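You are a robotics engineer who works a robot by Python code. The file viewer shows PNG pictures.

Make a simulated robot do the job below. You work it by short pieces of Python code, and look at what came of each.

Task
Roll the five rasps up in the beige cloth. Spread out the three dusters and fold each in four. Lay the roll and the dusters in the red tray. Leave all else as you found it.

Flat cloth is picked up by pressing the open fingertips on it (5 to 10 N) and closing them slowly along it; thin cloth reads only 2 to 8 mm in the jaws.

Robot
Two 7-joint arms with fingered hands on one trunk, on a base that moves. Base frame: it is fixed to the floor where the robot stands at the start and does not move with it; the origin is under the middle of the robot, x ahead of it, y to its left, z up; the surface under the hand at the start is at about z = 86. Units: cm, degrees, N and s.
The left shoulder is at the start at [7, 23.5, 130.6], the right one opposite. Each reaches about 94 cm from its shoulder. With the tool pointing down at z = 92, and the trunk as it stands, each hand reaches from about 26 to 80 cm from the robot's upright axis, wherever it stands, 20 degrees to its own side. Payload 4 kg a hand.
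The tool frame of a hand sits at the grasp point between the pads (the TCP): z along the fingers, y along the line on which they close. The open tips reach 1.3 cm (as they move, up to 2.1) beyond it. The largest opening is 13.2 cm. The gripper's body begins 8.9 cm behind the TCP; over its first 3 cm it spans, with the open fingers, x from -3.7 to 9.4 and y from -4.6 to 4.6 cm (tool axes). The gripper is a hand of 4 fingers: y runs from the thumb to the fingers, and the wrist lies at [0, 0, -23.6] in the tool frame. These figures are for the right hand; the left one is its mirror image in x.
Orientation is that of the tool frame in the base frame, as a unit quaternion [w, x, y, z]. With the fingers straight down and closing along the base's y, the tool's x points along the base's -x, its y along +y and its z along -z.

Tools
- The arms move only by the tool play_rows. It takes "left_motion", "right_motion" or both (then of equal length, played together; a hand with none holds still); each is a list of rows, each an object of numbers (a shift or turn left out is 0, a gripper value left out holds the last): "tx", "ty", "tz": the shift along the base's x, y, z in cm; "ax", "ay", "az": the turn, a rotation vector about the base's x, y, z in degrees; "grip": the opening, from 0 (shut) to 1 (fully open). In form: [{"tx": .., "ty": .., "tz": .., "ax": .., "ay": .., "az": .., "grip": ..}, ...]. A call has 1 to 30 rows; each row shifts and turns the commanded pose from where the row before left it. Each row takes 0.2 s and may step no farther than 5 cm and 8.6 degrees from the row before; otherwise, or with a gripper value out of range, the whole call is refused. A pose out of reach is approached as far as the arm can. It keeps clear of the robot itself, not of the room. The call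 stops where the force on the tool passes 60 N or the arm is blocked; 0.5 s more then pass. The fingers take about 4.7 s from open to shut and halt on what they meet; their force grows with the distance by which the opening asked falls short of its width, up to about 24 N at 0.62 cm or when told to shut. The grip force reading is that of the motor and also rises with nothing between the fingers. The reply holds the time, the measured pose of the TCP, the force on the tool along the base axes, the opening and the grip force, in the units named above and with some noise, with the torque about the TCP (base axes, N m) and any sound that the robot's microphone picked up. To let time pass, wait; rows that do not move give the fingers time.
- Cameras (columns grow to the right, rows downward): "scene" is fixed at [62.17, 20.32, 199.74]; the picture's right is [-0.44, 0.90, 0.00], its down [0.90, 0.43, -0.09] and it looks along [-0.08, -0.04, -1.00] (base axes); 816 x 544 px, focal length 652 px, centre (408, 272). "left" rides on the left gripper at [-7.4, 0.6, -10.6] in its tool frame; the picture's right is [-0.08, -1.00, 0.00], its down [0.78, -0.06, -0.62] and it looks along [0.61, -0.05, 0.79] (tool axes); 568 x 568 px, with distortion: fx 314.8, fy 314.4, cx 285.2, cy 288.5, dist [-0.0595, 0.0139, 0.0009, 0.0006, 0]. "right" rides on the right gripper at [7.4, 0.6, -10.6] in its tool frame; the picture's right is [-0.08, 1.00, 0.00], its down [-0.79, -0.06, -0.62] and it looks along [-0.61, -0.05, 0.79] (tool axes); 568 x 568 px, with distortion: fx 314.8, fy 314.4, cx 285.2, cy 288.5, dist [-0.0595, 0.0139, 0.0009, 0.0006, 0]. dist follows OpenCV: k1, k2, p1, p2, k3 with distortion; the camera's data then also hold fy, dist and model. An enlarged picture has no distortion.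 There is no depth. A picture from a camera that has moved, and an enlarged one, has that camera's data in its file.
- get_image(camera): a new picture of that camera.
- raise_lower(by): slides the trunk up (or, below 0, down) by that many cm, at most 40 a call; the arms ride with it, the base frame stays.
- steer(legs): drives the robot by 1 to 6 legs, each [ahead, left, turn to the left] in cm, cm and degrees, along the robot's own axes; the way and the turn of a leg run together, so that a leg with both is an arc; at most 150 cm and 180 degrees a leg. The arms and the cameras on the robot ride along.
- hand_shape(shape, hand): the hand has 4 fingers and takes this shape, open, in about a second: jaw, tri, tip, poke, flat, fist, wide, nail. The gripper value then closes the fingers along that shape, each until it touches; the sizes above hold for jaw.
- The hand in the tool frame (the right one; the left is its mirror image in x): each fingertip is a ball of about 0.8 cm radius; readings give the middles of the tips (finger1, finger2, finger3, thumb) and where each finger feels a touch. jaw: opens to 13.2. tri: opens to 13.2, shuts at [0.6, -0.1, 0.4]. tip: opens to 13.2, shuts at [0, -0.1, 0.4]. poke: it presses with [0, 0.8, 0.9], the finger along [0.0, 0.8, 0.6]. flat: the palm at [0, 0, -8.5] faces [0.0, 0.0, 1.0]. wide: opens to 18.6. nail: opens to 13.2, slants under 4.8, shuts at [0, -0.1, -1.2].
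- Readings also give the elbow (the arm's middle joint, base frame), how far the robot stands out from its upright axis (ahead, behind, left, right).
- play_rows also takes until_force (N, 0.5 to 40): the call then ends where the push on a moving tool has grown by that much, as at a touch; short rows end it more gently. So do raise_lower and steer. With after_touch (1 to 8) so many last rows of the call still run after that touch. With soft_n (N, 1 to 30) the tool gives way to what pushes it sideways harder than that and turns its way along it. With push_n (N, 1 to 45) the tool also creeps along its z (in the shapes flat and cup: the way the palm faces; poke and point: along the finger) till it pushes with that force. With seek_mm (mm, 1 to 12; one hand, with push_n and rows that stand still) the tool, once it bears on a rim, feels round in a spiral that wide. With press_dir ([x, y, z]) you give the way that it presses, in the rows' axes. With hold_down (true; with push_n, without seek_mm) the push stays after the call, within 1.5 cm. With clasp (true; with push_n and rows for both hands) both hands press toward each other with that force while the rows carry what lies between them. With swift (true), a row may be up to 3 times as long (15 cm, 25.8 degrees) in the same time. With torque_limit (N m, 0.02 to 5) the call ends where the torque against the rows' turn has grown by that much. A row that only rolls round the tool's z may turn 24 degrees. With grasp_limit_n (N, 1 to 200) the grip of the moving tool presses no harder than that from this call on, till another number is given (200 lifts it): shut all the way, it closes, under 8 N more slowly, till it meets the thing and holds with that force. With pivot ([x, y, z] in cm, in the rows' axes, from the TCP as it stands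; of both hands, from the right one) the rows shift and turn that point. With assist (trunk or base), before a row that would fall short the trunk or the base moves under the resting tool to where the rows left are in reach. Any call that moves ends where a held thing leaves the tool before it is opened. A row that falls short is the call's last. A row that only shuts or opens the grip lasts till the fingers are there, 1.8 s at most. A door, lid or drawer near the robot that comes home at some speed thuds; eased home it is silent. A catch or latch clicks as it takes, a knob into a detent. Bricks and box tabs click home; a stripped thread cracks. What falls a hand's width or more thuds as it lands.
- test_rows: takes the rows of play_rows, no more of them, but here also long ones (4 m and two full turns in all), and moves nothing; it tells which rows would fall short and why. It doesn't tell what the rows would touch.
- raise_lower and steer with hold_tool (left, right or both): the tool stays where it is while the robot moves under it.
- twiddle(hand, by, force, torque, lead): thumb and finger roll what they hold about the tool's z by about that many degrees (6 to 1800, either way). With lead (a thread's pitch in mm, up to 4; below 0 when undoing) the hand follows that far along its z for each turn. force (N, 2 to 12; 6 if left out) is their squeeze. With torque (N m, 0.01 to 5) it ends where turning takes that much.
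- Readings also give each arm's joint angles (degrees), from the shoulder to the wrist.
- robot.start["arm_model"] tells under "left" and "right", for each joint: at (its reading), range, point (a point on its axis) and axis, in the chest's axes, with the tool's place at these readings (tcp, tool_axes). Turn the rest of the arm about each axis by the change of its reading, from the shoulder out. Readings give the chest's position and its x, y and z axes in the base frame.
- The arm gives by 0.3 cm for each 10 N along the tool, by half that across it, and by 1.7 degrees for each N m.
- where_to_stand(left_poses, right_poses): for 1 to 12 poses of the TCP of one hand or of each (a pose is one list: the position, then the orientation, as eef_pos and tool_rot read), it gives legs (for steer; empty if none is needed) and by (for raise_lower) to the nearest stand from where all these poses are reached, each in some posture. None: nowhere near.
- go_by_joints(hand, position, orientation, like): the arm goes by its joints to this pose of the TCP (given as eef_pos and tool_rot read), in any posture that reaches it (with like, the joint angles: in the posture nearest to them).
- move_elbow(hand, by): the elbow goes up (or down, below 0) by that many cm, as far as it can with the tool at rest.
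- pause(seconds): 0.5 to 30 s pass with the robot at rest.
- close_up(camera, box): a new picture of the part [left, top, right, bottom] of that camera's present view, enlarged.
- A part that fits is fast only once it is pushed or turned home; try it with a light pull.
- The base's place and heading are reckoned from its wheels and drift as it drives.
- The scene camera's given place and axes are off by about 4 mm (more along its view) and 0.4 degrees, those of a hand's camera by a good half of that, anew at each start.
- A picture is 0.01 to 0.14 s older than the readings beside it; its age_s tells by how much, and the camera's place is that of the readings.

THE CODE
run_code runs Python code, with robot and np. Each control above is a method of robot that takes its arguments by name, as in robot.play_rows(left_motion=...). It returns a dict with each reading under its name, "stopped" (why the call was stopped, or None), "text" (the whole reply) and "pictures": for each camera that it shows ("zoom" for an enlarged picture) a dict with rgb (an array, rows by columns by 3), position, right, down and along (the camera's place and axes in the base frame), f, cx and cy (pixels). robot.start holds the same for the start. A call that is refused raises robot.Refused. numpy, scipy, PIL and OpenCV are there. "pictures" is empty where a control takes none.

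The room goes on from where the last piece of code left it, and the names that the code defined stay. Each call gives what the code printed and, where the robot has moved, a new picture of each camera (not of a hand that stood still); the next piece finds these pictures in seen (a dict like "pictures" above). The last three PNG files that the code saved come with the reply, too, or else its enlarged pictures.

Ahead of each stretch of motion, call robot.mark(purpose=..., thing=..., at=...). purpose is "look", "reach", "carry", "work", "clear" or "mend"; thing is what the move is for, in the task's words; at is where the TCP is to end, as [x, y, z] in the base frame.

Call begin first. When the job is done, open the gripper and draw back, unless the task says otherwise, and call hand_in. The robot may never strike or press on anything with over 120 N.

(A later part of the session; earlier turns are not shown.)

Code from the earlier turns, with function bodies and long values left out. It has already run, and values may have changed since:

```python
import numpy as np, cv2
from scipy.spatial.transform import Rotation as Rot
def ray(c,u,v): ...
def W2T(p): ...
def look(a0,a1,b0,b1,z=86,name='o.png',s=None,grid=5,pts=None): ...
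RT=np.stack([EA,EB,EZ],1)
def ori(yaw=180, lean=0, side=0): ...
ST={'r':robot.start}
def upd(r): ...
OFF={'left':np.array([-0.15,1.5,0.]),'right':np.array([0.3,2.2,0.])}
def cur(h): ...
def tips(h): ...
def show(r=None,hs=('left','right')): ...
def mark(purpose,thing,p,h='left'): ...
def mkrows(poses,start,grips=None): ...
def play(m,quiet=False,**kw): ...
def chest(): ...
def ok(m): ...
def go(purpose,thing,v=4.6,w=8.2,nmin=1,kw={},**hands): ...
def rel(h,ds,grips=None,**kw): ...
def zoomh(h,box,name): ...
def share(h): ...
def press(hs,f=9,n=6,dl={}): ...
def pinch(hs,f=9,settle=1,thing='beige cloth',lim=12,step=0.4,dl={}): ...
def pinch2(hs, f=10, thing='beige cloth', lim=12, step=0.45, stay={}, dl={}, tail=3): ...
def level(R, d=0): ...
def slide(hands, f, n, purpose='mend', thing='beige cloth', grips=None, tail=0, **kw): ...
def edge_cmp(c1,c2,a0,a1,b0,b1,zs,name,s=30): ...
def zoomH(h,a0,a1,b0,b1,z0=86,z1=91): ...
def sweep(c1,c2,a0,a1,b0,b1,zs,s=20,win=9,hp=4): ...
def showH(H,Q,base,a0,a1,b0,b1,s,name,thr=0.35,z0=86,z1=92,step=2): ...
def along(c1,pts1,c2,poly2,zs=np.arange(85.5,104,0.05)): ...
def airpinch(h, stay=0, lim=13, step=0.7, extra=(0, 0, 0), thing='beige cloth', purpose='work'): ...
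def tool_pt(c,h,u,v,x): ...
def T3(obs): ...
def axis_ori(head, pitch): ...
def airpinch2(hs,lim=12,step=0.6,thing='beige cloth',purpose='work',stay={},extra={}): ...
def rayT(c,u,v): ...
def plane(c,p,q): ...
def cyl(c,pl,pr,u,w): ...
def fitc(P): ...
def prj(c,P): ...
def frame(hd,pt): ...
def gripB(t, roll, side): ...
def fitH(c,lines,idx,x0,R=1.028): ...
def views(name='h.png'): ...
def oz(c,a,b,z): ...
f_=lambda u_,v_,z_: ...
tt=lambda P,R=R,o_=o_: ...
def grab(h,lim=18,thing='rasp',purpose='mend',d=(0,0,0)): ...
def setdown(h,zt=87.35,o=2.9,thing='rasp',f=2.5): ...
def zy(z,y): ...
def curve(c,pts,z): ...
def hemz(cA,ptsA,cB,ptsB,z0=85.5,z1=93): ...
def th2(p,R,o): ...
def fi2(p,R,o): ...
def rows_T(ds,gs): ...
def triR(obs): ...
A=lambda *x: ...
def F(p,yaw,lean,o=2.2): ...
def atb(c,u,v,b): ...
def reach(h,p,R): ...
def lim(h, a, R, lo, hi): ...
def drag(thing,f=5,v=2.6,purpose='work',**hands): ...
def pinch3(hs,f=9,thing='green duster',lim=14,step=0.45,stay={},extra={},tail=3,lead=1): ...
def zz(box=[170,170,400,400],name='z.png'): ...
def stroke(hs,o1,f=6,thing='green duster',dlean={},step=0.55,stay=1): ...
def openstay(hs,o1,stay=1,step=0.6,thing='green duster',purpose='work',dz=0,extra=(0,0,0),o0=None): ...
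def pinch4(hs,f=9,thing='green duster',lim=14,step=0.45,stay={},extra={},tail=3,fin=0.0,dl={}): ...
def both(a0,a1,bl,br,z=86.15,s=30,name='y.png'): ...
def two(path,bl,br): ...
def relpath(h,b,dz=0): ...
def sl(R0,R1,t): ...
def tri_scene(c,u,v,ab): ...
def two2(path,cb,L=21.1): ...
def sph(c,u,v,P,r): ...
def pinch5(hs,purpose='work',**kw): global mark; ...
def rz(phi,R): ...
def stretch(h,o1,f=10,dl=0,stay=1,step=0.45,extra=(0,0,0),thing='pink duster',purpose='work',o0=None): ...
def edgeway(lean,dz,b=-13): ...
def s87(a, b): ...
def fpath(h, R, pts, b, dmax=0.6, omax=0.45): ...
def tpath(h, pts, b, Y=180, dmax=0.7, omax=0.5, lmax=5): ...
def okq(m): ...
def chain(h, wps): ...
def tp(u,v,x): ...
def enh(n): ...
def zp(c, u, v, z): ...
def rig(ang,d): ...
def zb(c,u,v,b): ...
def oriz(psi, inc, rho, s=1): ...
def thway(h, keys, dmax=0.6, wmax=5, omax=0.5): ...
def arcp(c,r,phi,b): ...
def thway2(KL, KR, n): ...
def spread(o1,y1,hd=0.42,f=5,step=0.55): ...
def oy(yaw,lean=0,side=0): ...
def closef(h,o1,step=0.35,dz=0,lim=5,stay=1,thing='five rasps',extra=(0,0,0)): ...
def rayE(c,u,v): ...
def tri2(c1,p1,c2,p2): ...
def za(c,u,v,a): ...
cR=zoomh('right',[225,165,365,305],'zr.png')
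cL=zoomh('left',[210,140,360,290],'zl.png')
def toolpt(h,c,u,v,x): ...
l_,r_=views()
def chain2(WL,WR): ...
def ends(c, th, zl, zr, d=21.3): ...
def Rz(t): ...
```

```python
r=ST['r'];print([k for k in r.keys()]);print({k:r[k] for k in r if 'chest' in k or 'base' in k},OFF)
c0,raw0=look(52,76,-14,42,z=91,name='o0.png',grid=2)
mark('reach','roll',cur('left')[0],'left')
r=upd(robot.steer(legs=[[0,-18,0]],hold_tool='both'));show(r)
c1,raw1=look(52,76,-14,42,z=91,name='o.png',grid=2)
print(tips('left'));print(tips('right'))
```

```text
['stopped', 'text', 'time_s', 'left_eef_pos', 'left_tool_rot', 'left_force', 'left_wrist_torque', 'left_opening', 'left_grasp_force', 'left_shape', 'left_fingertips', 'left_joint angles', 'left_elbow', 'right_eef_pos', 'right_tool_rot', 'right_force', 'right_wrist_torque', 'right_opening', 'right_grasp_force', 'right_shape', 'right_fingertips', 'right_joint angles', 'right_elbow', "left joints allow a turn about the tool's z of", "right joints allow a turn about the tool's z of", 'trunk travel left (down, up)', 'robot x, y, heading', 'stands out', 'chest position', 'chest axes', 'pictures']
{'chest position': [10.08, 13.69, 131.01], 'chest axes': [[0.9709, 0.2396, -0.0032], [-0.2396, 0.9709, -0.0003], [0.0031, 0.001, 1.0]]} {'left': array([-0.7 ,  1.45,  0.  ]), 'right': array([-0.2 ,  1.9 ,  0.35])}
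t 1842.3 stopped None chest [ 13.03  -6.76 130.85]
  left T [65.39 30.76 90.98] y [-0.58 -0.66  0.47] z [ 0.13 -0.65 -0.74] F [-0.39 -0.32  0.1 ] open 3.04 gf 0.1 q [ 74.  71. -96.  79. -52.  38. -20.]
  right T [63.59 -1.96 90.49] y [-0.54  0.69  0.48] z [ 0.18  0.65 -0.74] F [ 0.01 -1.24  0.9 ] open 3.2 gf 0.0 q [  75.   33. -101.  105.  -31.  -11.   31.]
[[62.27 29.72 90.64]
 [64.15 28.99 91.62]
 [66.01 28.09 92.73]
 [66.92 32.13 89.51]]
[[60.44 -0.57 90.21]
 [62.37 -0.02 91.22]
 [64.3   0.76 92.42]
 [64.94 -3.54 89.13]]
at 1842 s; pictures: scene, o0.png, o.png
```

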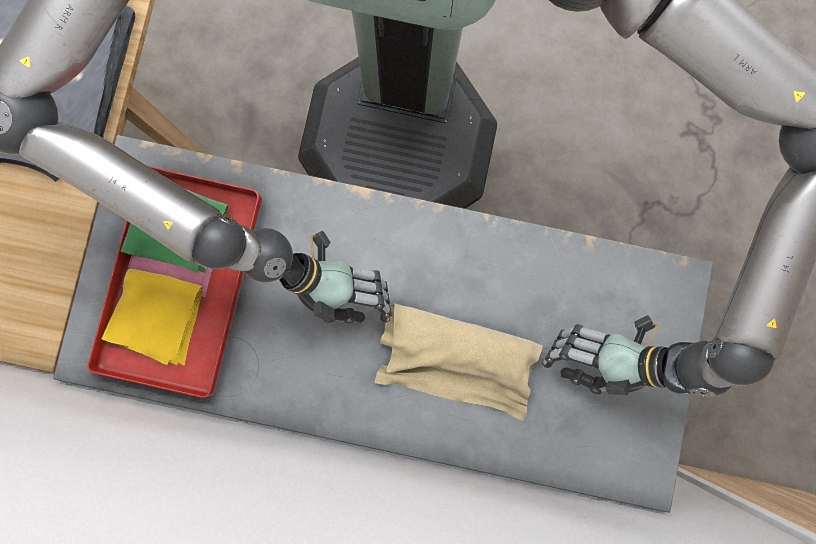

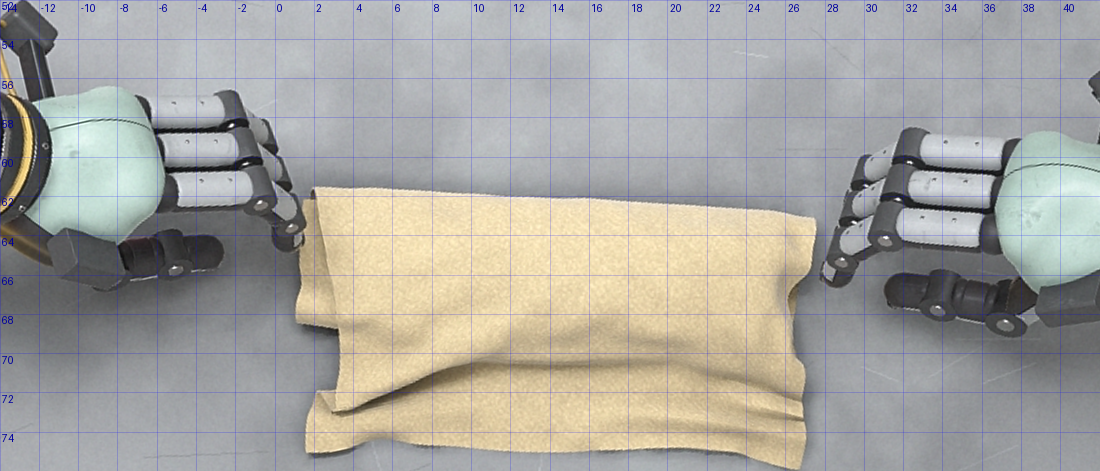

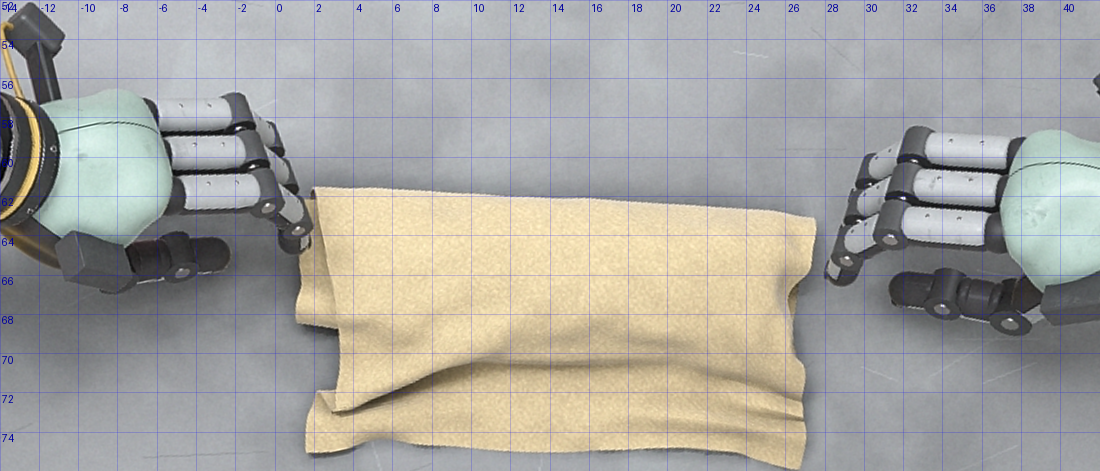

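```python
OFF['right']=OFF['right']+np.array([-0.24,0,0])
RLp=oriz(-5,52,55,-1);RRp=oriz(0,52,55,1)
oL=4.2;oR=3.4
tL=np.array([66.6,30.0,87.7]);tR=np.array([64.9,-1.6,87.7])
r=go('reach','roll',v=1.0,w=4,left=[(th2(tL,RLp,oL),RLp,oL)],right=[(th2(tR,RRp,oR),RRp,oR)])
print(tips('left'));print(tips('right'))
cR=zoomh('right',[190,170,360,340],'zr.png');enh('zr.png')
cL=zoomh('left',[220,150,400,330],'zl.png');enh('zl.png')
c,_=look(56,78,-8,36,z=88,name='o.png',grid=2)
```

```text
t 1844.5 stopped None chest [ 13.07  -6.72 130.85]
  left T [64.82 29.03 89.88] y [-0.61 -0.45  0.65] z [-0.07 -0.79 -0.61] F [-0.53 -0.08  0.2 ] open 4.22 gf 0.2 q [  78.   56. -109.   56.  -63.   62.  -37.]
  right T [63.37 -0.61 89.65] y [-0.57  0.5   0.65] z [-0.    0.79 -0.62] F [-0.31 -0.85  0.8 ] open 3.35 gf 0.0 q [  70.   32. -100.   95.  -26.   10.   23.]
  >> left joints allow a turn about the tool's z of: [170.0, -220.0] | right joints allow a turn about the tool's z of: [170.0, -220.0]
[[61.18 28.32 90.44]
 [63.03 27.24 91.47]
 [64.76 26.44 92.5 ]
 [66.63 30.15 87.71]]
[[60.05  0.28 89.97]
 [61.89  1.   90.96]
 [63.79  1.84 91.96]
 [64.85 -1.68 87.83]]
at 1845 s; pictures: scene, right, left, zr.png, zl.png, o.png
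```

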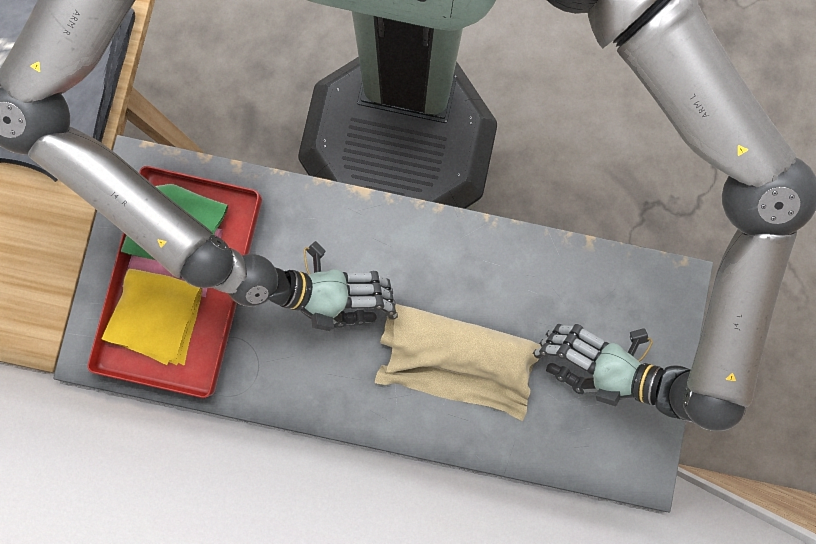

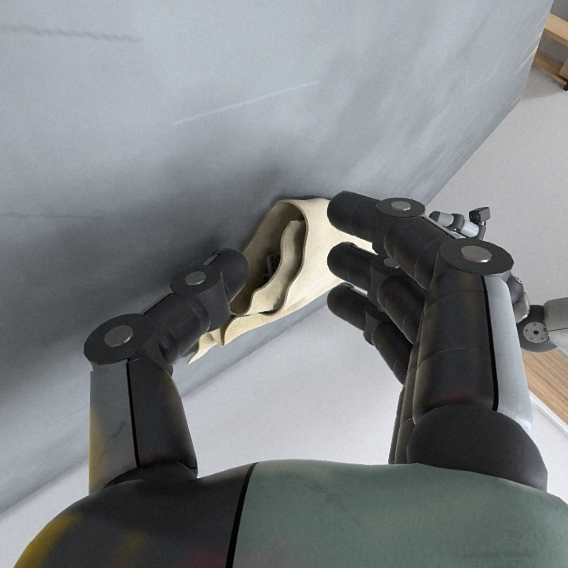

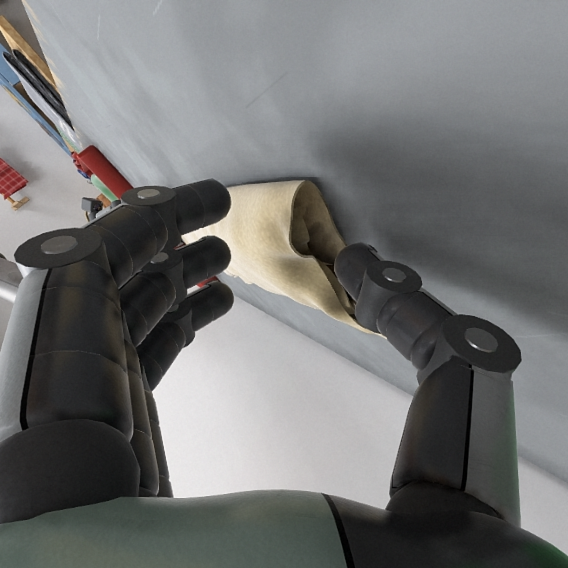

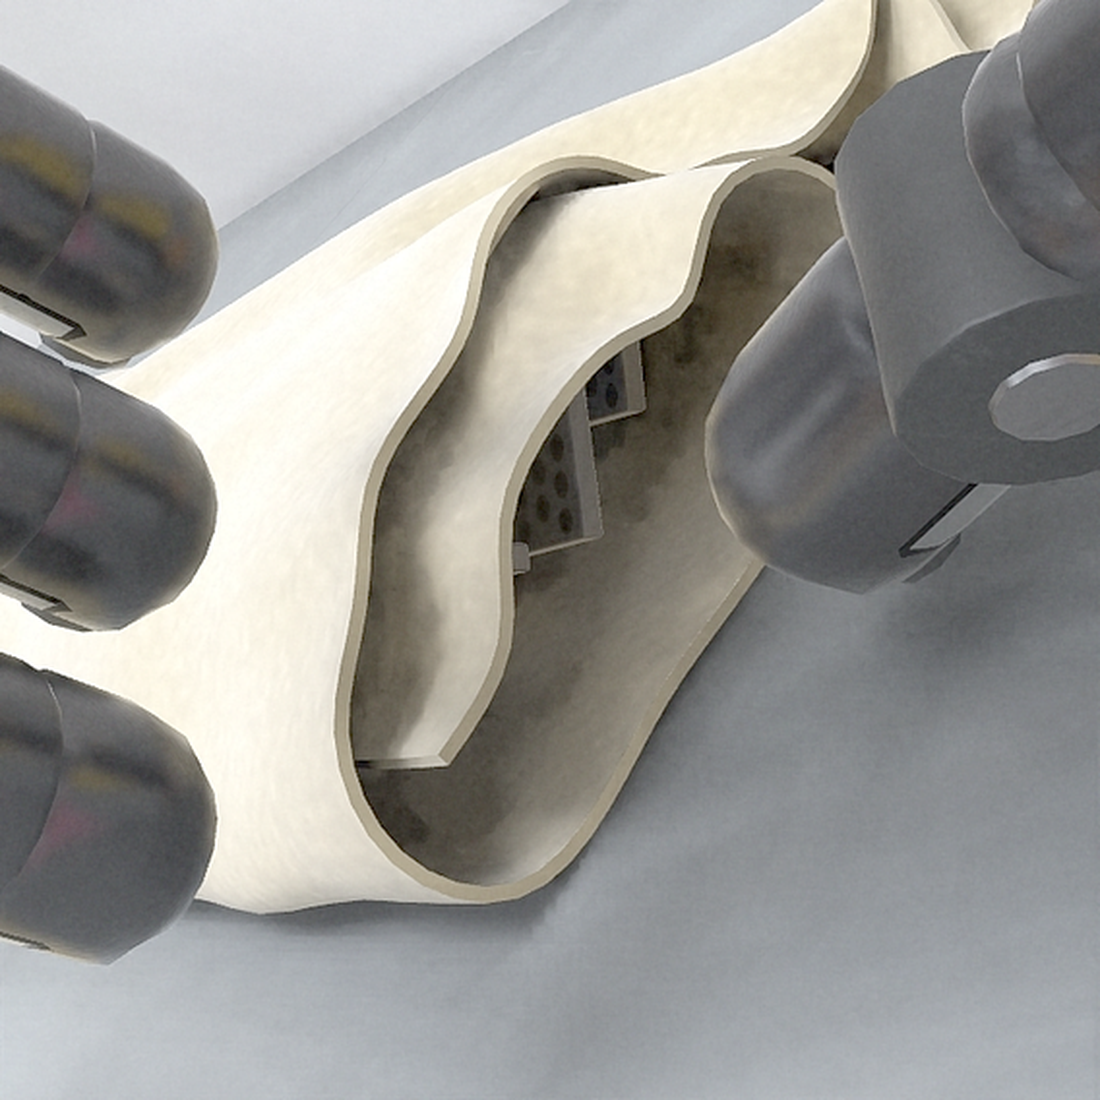

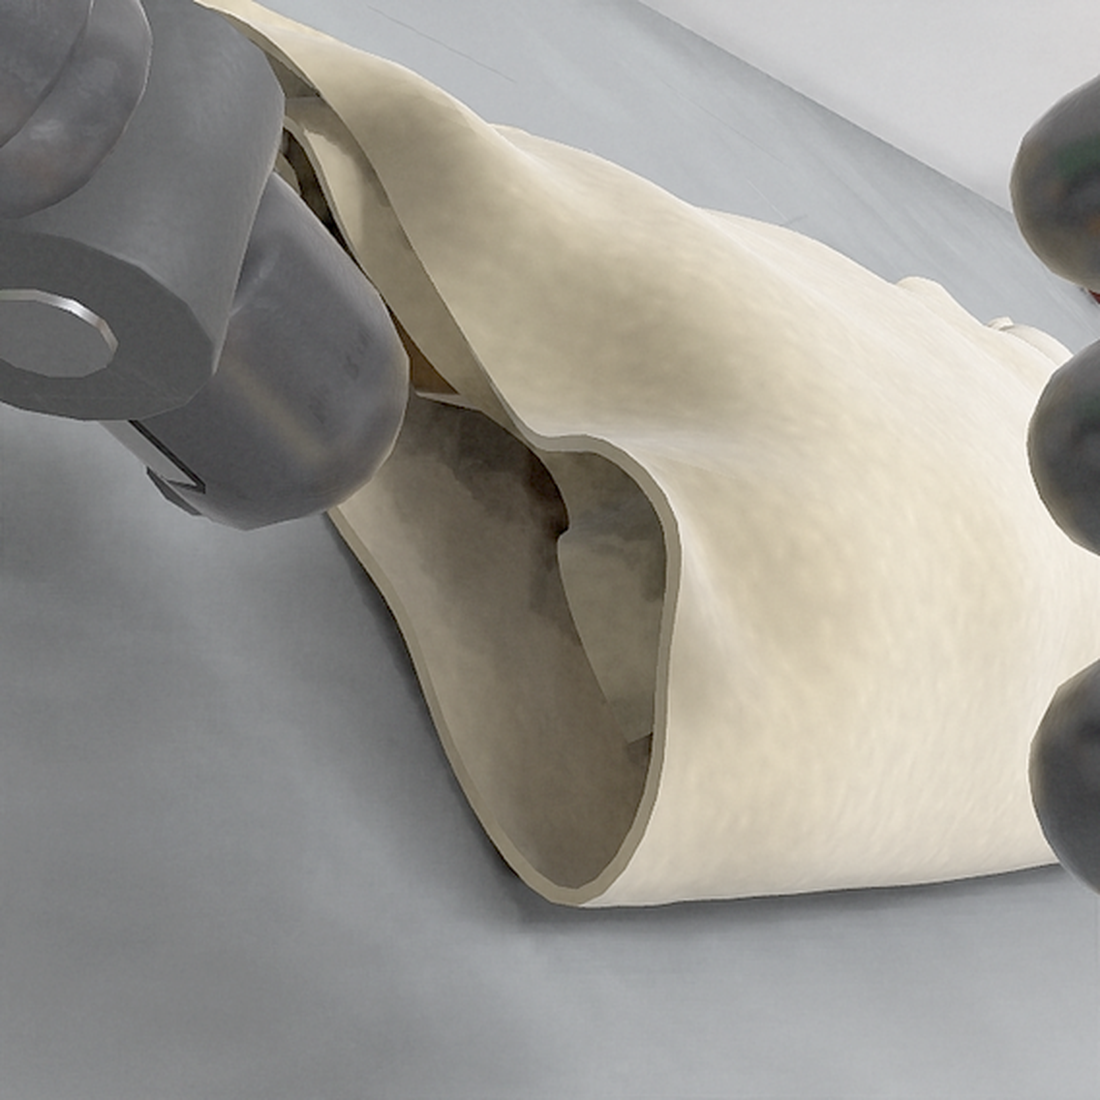

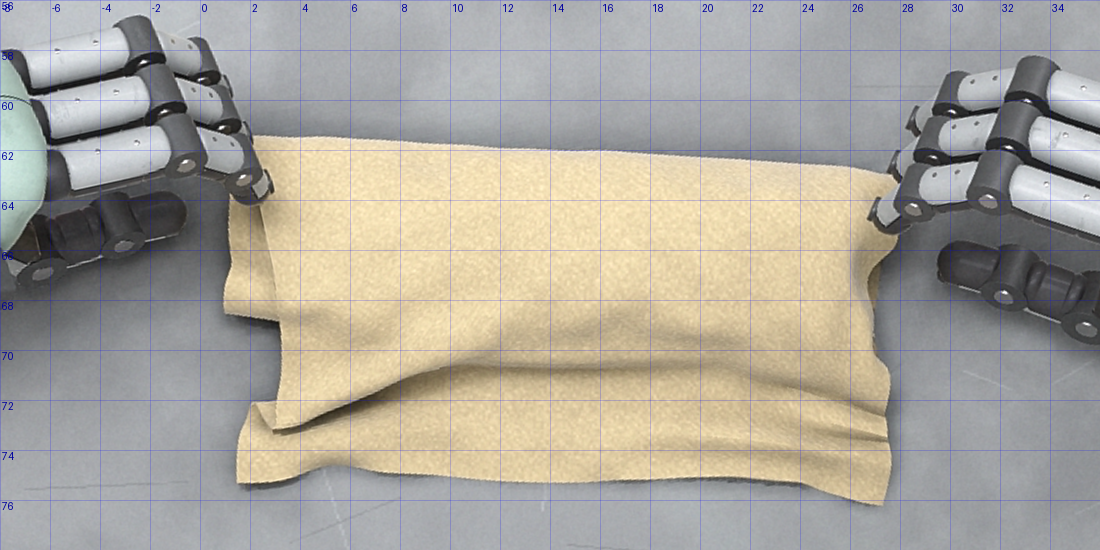

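```python
def triR(P0,P1,c,px):
    o1=np.array(P0,float);d1=np.array(P1,float)-o1;d1/=np.linalg.norm(d1);o2,d2=rayE(c,*px)
    s,*_=np.linalg.lstsq(np.stack([d1,-d2],1),o2-o1,rcond=None);return (o1+d1*s[0]).round(2),(o2+d2*s[1]).round(2)
oL0=(57.82,39.76,95.68)
print('notch',triR(oL0,(66.15,25.6,86.87),cL,(568,528)))
print('kink',triR(oL0,(68.07,25.6,86.52),cL,(415,392)))
print('outer dip',triR(oL0,(66.02,27.2,87.85),cL,(535,440)))
print('outer arch',triR(oL0,(64.36,27.7,88.42),cL,(672,535)))
for u,v in [(628,742),(560,545),(568,528),(550,470),(520,430),(470,402),(415,392),(455,390),(400,330),(345,235)]: print((u,v),zb(cL,u,v,26.8),zb(cL,u,v,26.2),zb(cL,u,v,25.6))
for u,v in [(570,895),(470,790),(400,620),(340,515)]: print('bottom',zp(cL,u,v,86.2),zp(cL,u,v,86.5))
oR0=(55.42+0.24*0,-11.14,95.2)
print('corner',triR(oR0,(62.51,1.4,87.66),cR,(445,762)))
print('tip1',triR(oR0,(66.4,4.1,86.4),cR,(600,535)));print('tip2',triR(oR0,(68.4,5.0,86.4),cR,(643,410)))
for u,v in [(527,570),(527,545)]: print(zp(cR,u,v,86.8),zp(cR,u,v,87.2),zp(cR,u,v,87.6))
for u,v,b in [(445,762,1.4),(503,650,1.25),(508,500,1.15),(590,365,1.2),(685,300,1.3)]: print(zb(cR,u,v,b))
for u,v in [(490,895),(610,800),(680,675),(755,565)]: print('bottom',zp(cR,u,v,86.2),zp(cR,u,v,86.5))
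print(W2T(cL['position']),W2T(cR['position']))
```

```text
notch (array([66.35, 25.25, 86.66]), array([66.3 , 25.25, 86.62]))
kink (array([69.36, 23.81, 85.36]), array([69.4 , 23.82, 85.39]))
outer dip (array([66.61, 26.29, 87.29]), array([66.64, 26.3 , 87.31]))
outer arch (array([64.57, 27.31, 88.18]), array([64.67, 27.32, 88.24]))
(628, 742) [63.87 26.8  86.7 ] [64.08 26.2  86.41] [64.28 25.6  86.11]
(560, 545) [65.52 26.8  87.17] [65.8  26.2  86.89] [66.07 25.6  86.62]
(568, 528) [65.58 26.8  87.32] [65.86 26.2  87.05] [66.14 25.6  86.78]
(550, 470) [66.08 26.8  87.48] [66.38 26.2  87.22] [66.68 25.6  86.95]
(520, 430) [66.55 26.8  87.46] [66.87 26.2  87.2 ] [67.2  25.6  86.93]
(470, 402) [67.1  26.8  87.22] [67.44 26.2  86.95] [67.79 25.6  86.67]
(415, 392) [67.57 26.8  86.84] [67.94 26.2  86.55] [68.31 25.6  86.25]
(455, 390) [67.29 26.8  87.17] [67.65 26.2  86.89] [68.   25.6  86.61]
(400, 330) [68.14 26.8  87.05] [68.53 26.2  86.77] [68.92 25.6  86.49]
(345, 235) [69.29 26.8  87.12] [69.74 26.2  86.84] [70.19 25.6  86.56]
bottom [62.9 27.9 86.2] [62.8 28.4 86.5]
bottom [63.9 28.4 86.2] [63.7 28.9 86.5]
bottom [65.5 28.  86.2] [65.2 28.5 86.5]
bottom [66.6 27.9 86.2] [66.3 28.4 86.5]
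corner (array([62.34,  1.11, 87.84]), array([62.36,  1.1 , 87.85]))
tip1 (array([66.05,  3.62, 86.68]), array([66.12,  3.6 , 86.73]))
tip2 (array([68.06,  4.57, 86.63]), array([68.1 ,  4.56, 86.67]))
[65.8  4.4 86.8] [65.2  3.4 87.2] [64.7  2.5 87.6]
[66.2  4.8 86.8] [65.6  3.8 87.2] [65.   2.8 87.6]
[62.49  1.4  87.73]
[63.39  1.25 87.89]
[64.28  1.15 88.57]
[65.71  1.2  88.63]
[66.93  1.3  88.24]
bottom [62.5  2.7 86.2] [62.3  2.1 86.5]
bottom [63.4  1.8 86.2] [63.1  1.2 86.5]
bottom [64.7  1.9 86.2] [64.3  1.3 86.5]
bottom [65.9  1.7 86.2] [65.5  1.2 86.5]
[59.36 40.15 93.33] [ 57.03 -11.41  93.2 ]
at 1845 s; pictures: none, as the robot has not moved
```

```python
RRp=oriz(12,59,62,1);oR=3.4
K=[((64.55,-0.3,87.5),RRp,oR),((64.5,2.3,87.48),RRp,oR)]
m,P=thway2(None,K,[5,6])
if ok(m):
    mark('reach','roll',P['right'][-1][0],'right');r=play(m)
print(tips('right'))
cR=zoomh('right',[180,170,360,350],'zr.png');enh('zr.png')
c,_=look(56,76,-8,14,z=88,name='o.png',grid=1)
```

```text
t 1847.1 stopped None chest [ 13.05  -6.71 130.87]
  right T [63.52  3.39 89.7 ] y [-0.37  0.55  0.75] z [ 0.18  0.84 -0.52] F [ 0.11 -2.09  1.  ] open 3.37 gf 0.1 q [ 61.  32. -96.  99. -15.  -4.  32.]
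  >> right_touch: [-, -, -, [-0.19, -2.11, 1.11]] | right joints allow a turn about the tool's z of: [180.0, -230.0]
[[60.62  5.11 90.44]
 [62.65  5.14 91.32]
 [64.75  5.28 92.23]
 [64.53  2.21 87.63]]
at 1847 s; pictures: scene, right, zr.png, o.png
```

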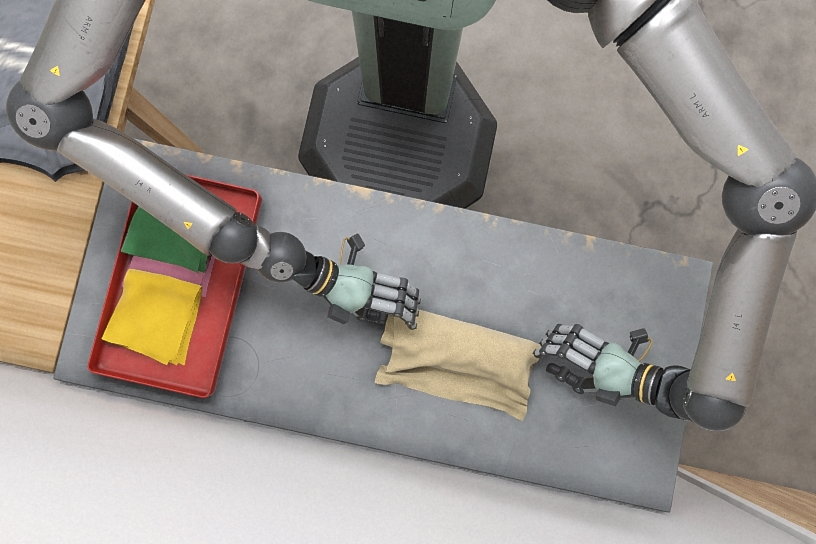

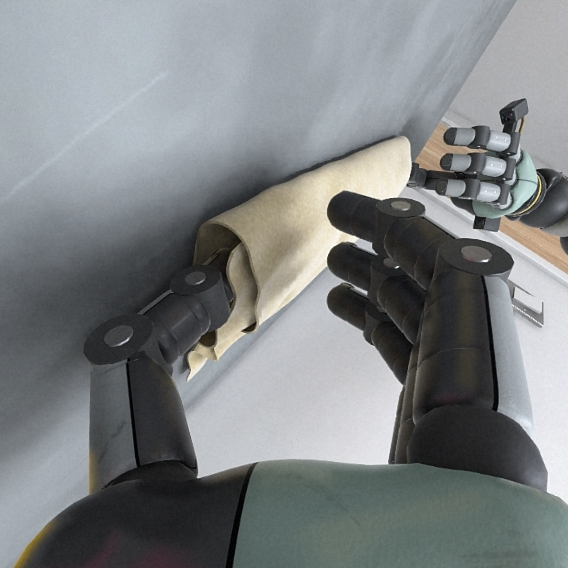

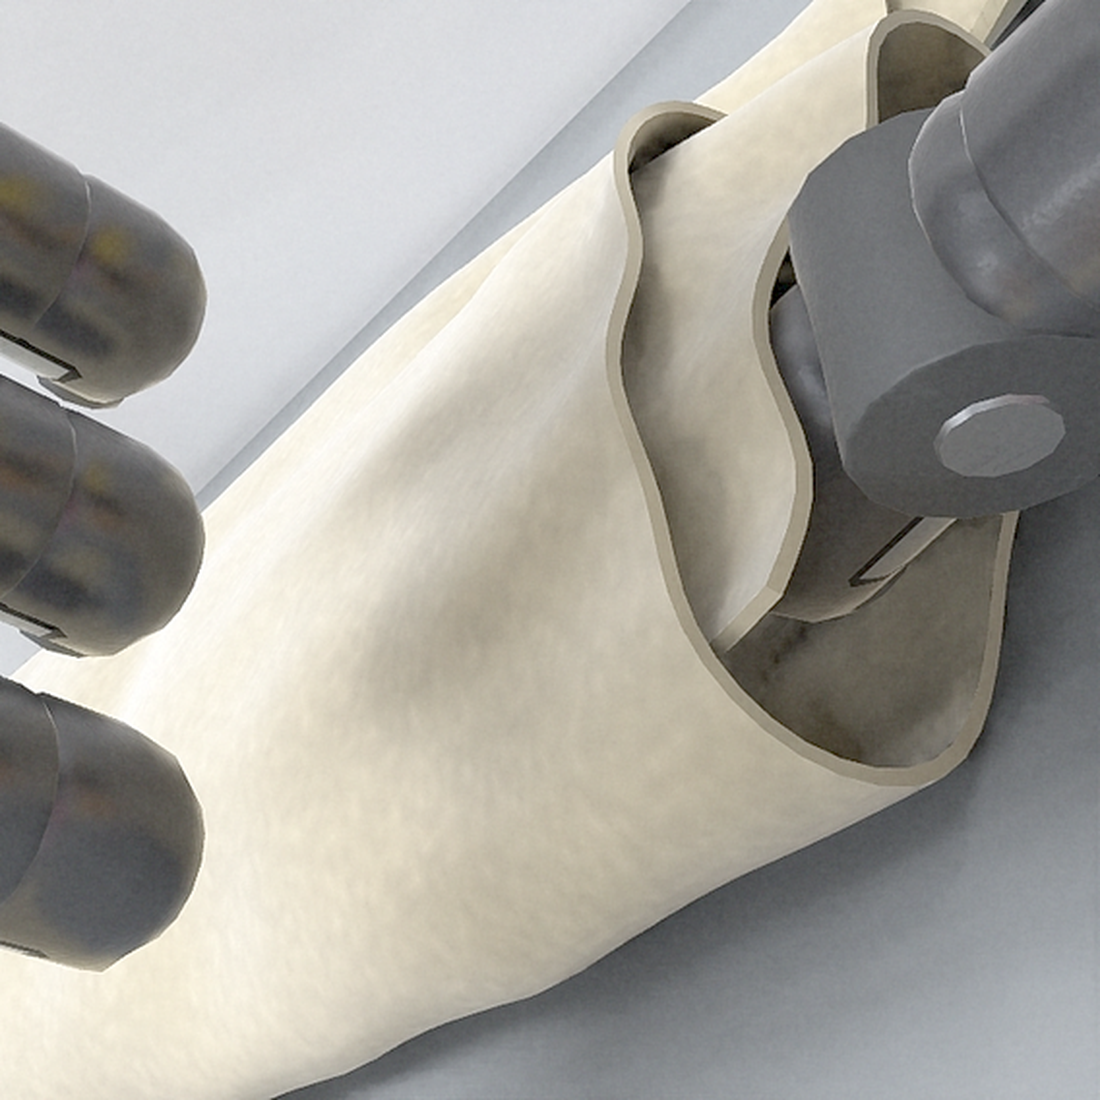

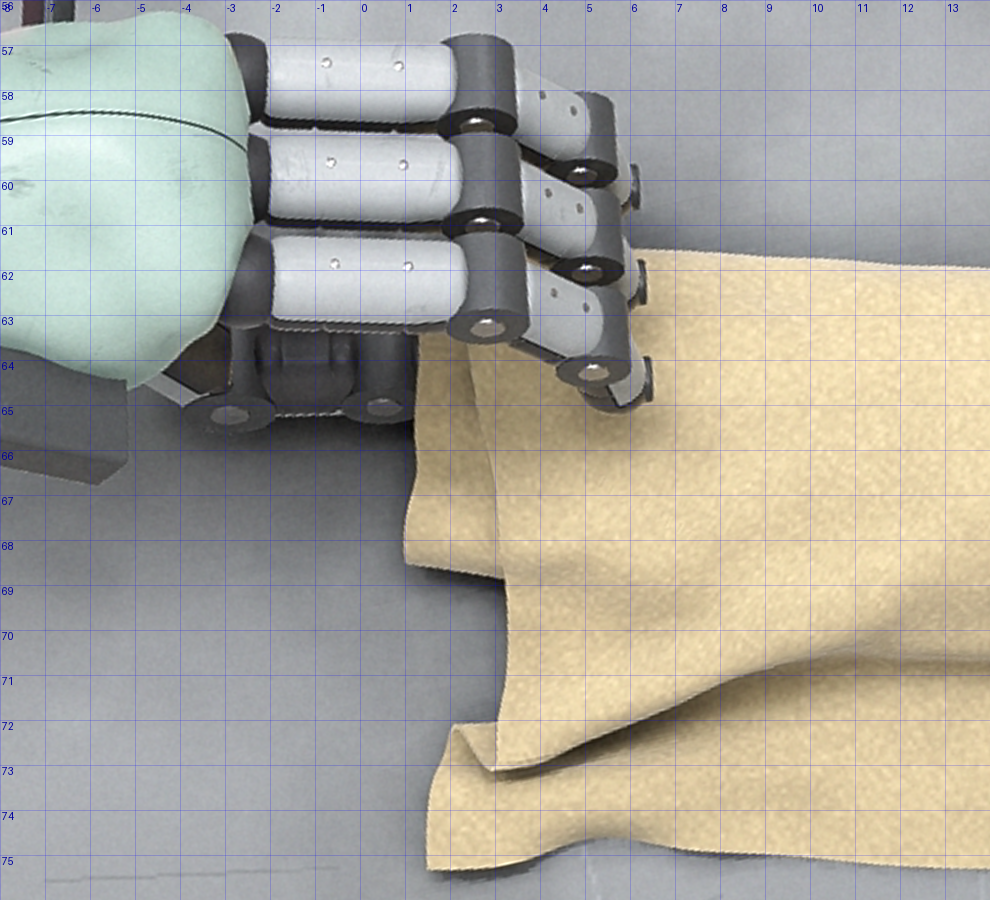

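```python
mark('reach','roll',cur('right')[0]+np.array([0.1,1.3,0]),'right')
r=rel('right',[(0.02,0.22,0)]*6+[(0,0,0)],until_force=3.0)
print(tips('right'))
cR=zoomh('right',[160,170,340,350],'zr.png');enh('zr.png')
cL=zoomh('left',[220,150,400,330],'zl.png');enh('zl.png')
c,_=look(56,78,-8,36,z=88,name='o.png',grid=2)
```

```text
t 1848.7 stopped None chest [ 13.05  -6.72 130.87]
  right T [63.66  4.65 89.74] y [-0.37  0.55  0.75] z [ 0.18  0.84 -0.52] F [ 0.11 -2.09  0.9 ] open 3.43 gf 0.1 q [ 61.  30. -96.  98. -15.  -4.  32.]
  >> right_touch: [-, -, -, [-0.2, -2.19, 1.02]] | right joints allow a turn about the tool's z of: [180.0, -230.0]
[[60.76  6.37 90.48]
 [62.79  6.4  91.36]
 [64.89  6.54 92.27]
 [64.78  3.39 87.57]]
at 1849 s; pictures: scene, right, zr.png, zl.png, o.png
```

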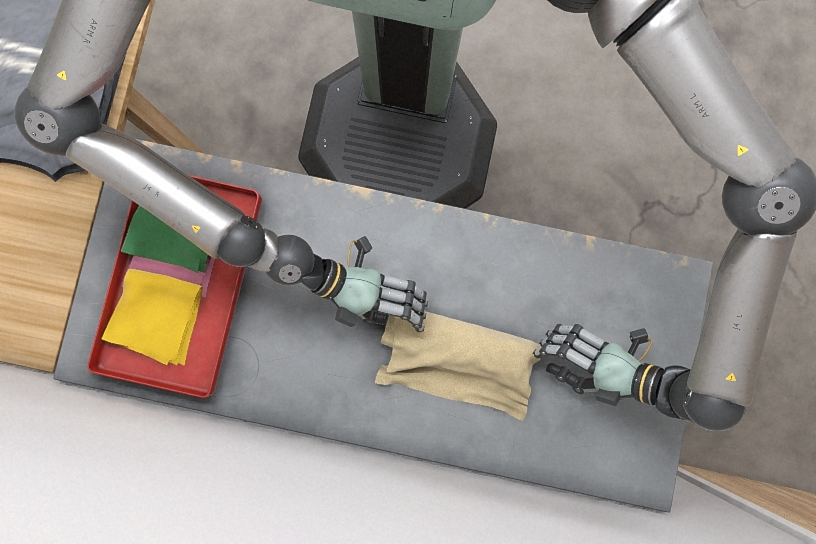

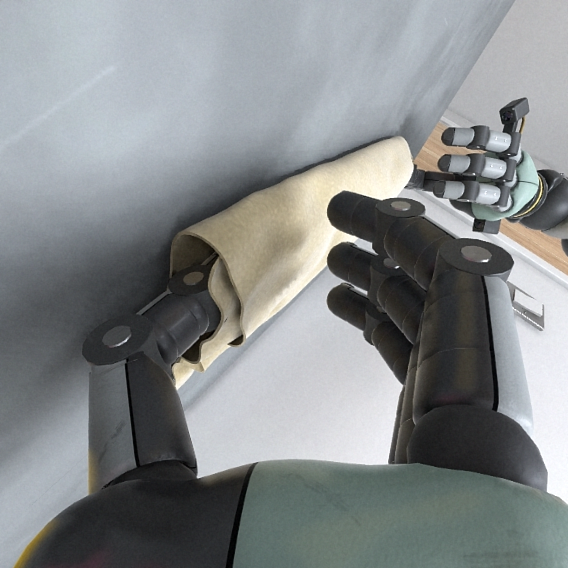

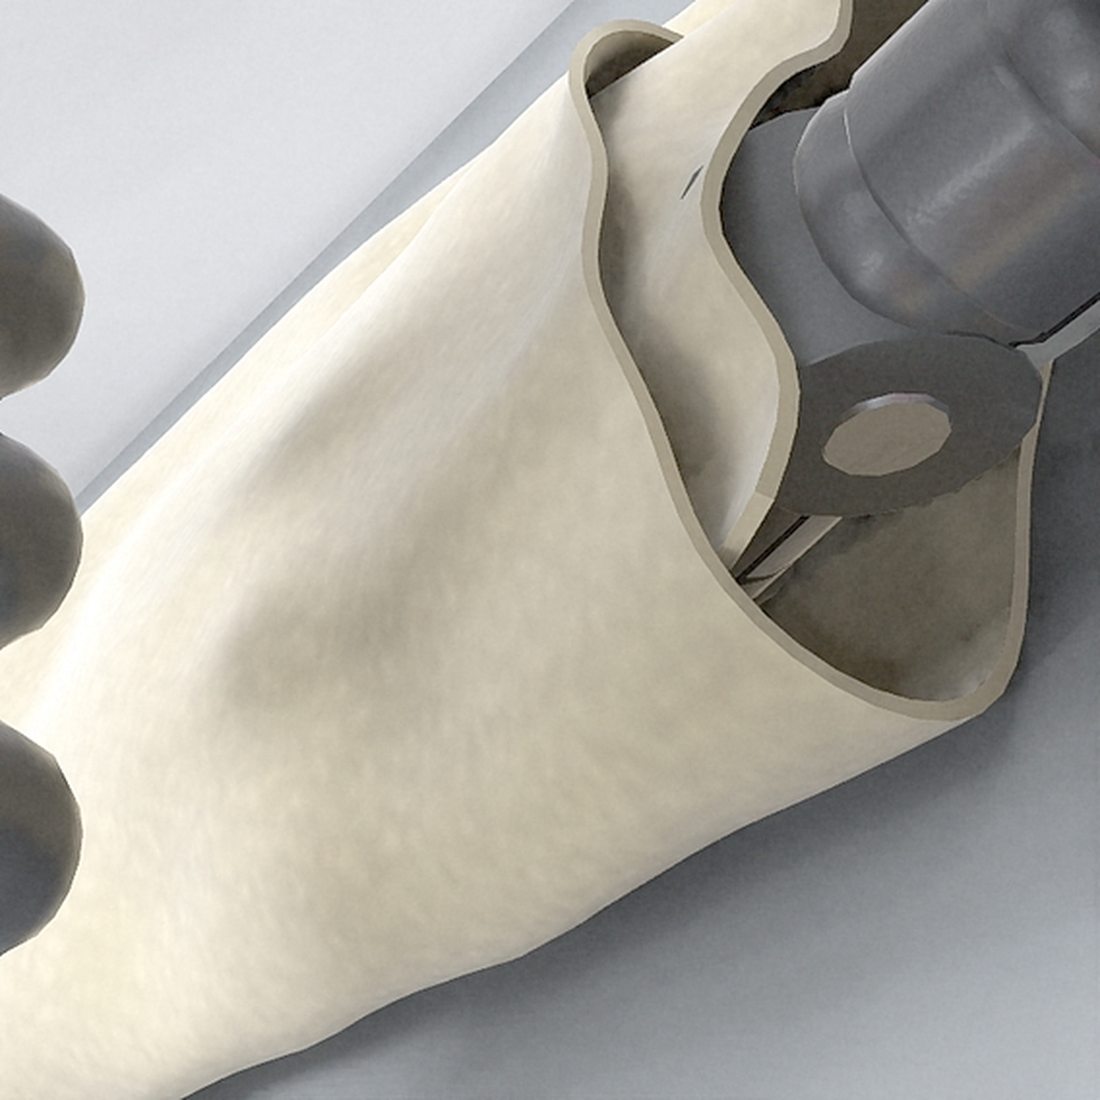

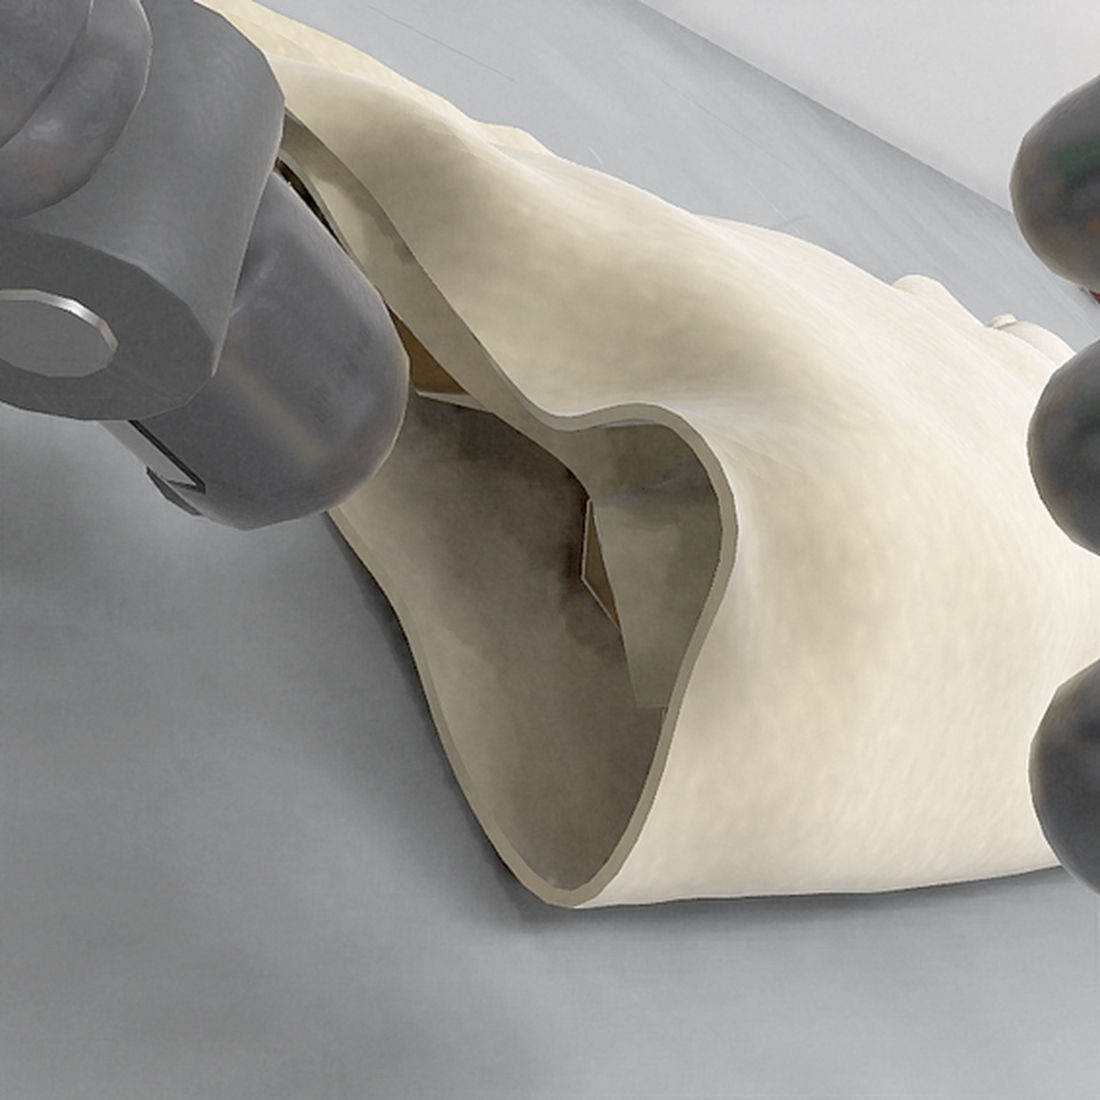

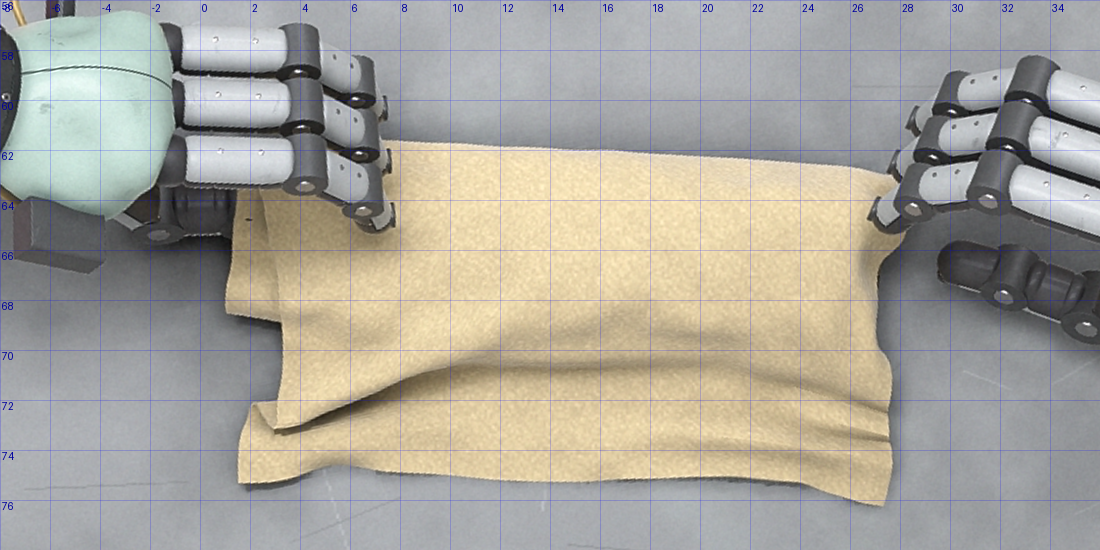

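```python
R1=oriz(11,58,66,1);R2=oriz(8,55,76,1)
K=[((64.8,3.3,88.0),R1,3.4),((64.85,3.55,88.6),R1,3.4),((65.0,4.6,88.85),R2,3.2)]
m,P=thway2(None,K,[2,3,6])
if ok(m):
    mark('reach','roll',P['right'][-1][0],'right');r=play(m)
print(tips('right'))
cR=zoomh('right',[150,170,350,370],'zr.png');enh('zr.png')
c,_=look(56,76,-8,14,z=89,name='o.png',grid=1)
```

```text
t 1851.2 stopped None chest [ 13.07  -6.69 130.87]
  right T [64.54  5.84 91.09] y [-0.16  0.59  0.79] z [ 0.11  0.81 -0.58] F [-0.43 -1.34  0.8 ] open 3.23 gf 0.1 q [ 64.  26. -92.  94. -26.  -2.  47.]
  >> right_touch: [-, -, -, [0.31, -2.95, 1.41]] | right joints allow a turn about the tool's z of: [160.0, -250.0]
[[61.99  7.63 92.22]
 [64.22  7.66 92.68]
 [66.46  7.69 93.2 ]
 [65.05  4.55 88.87]]
at 1851 s; pictures: scene, right, zr.png, o.png
```

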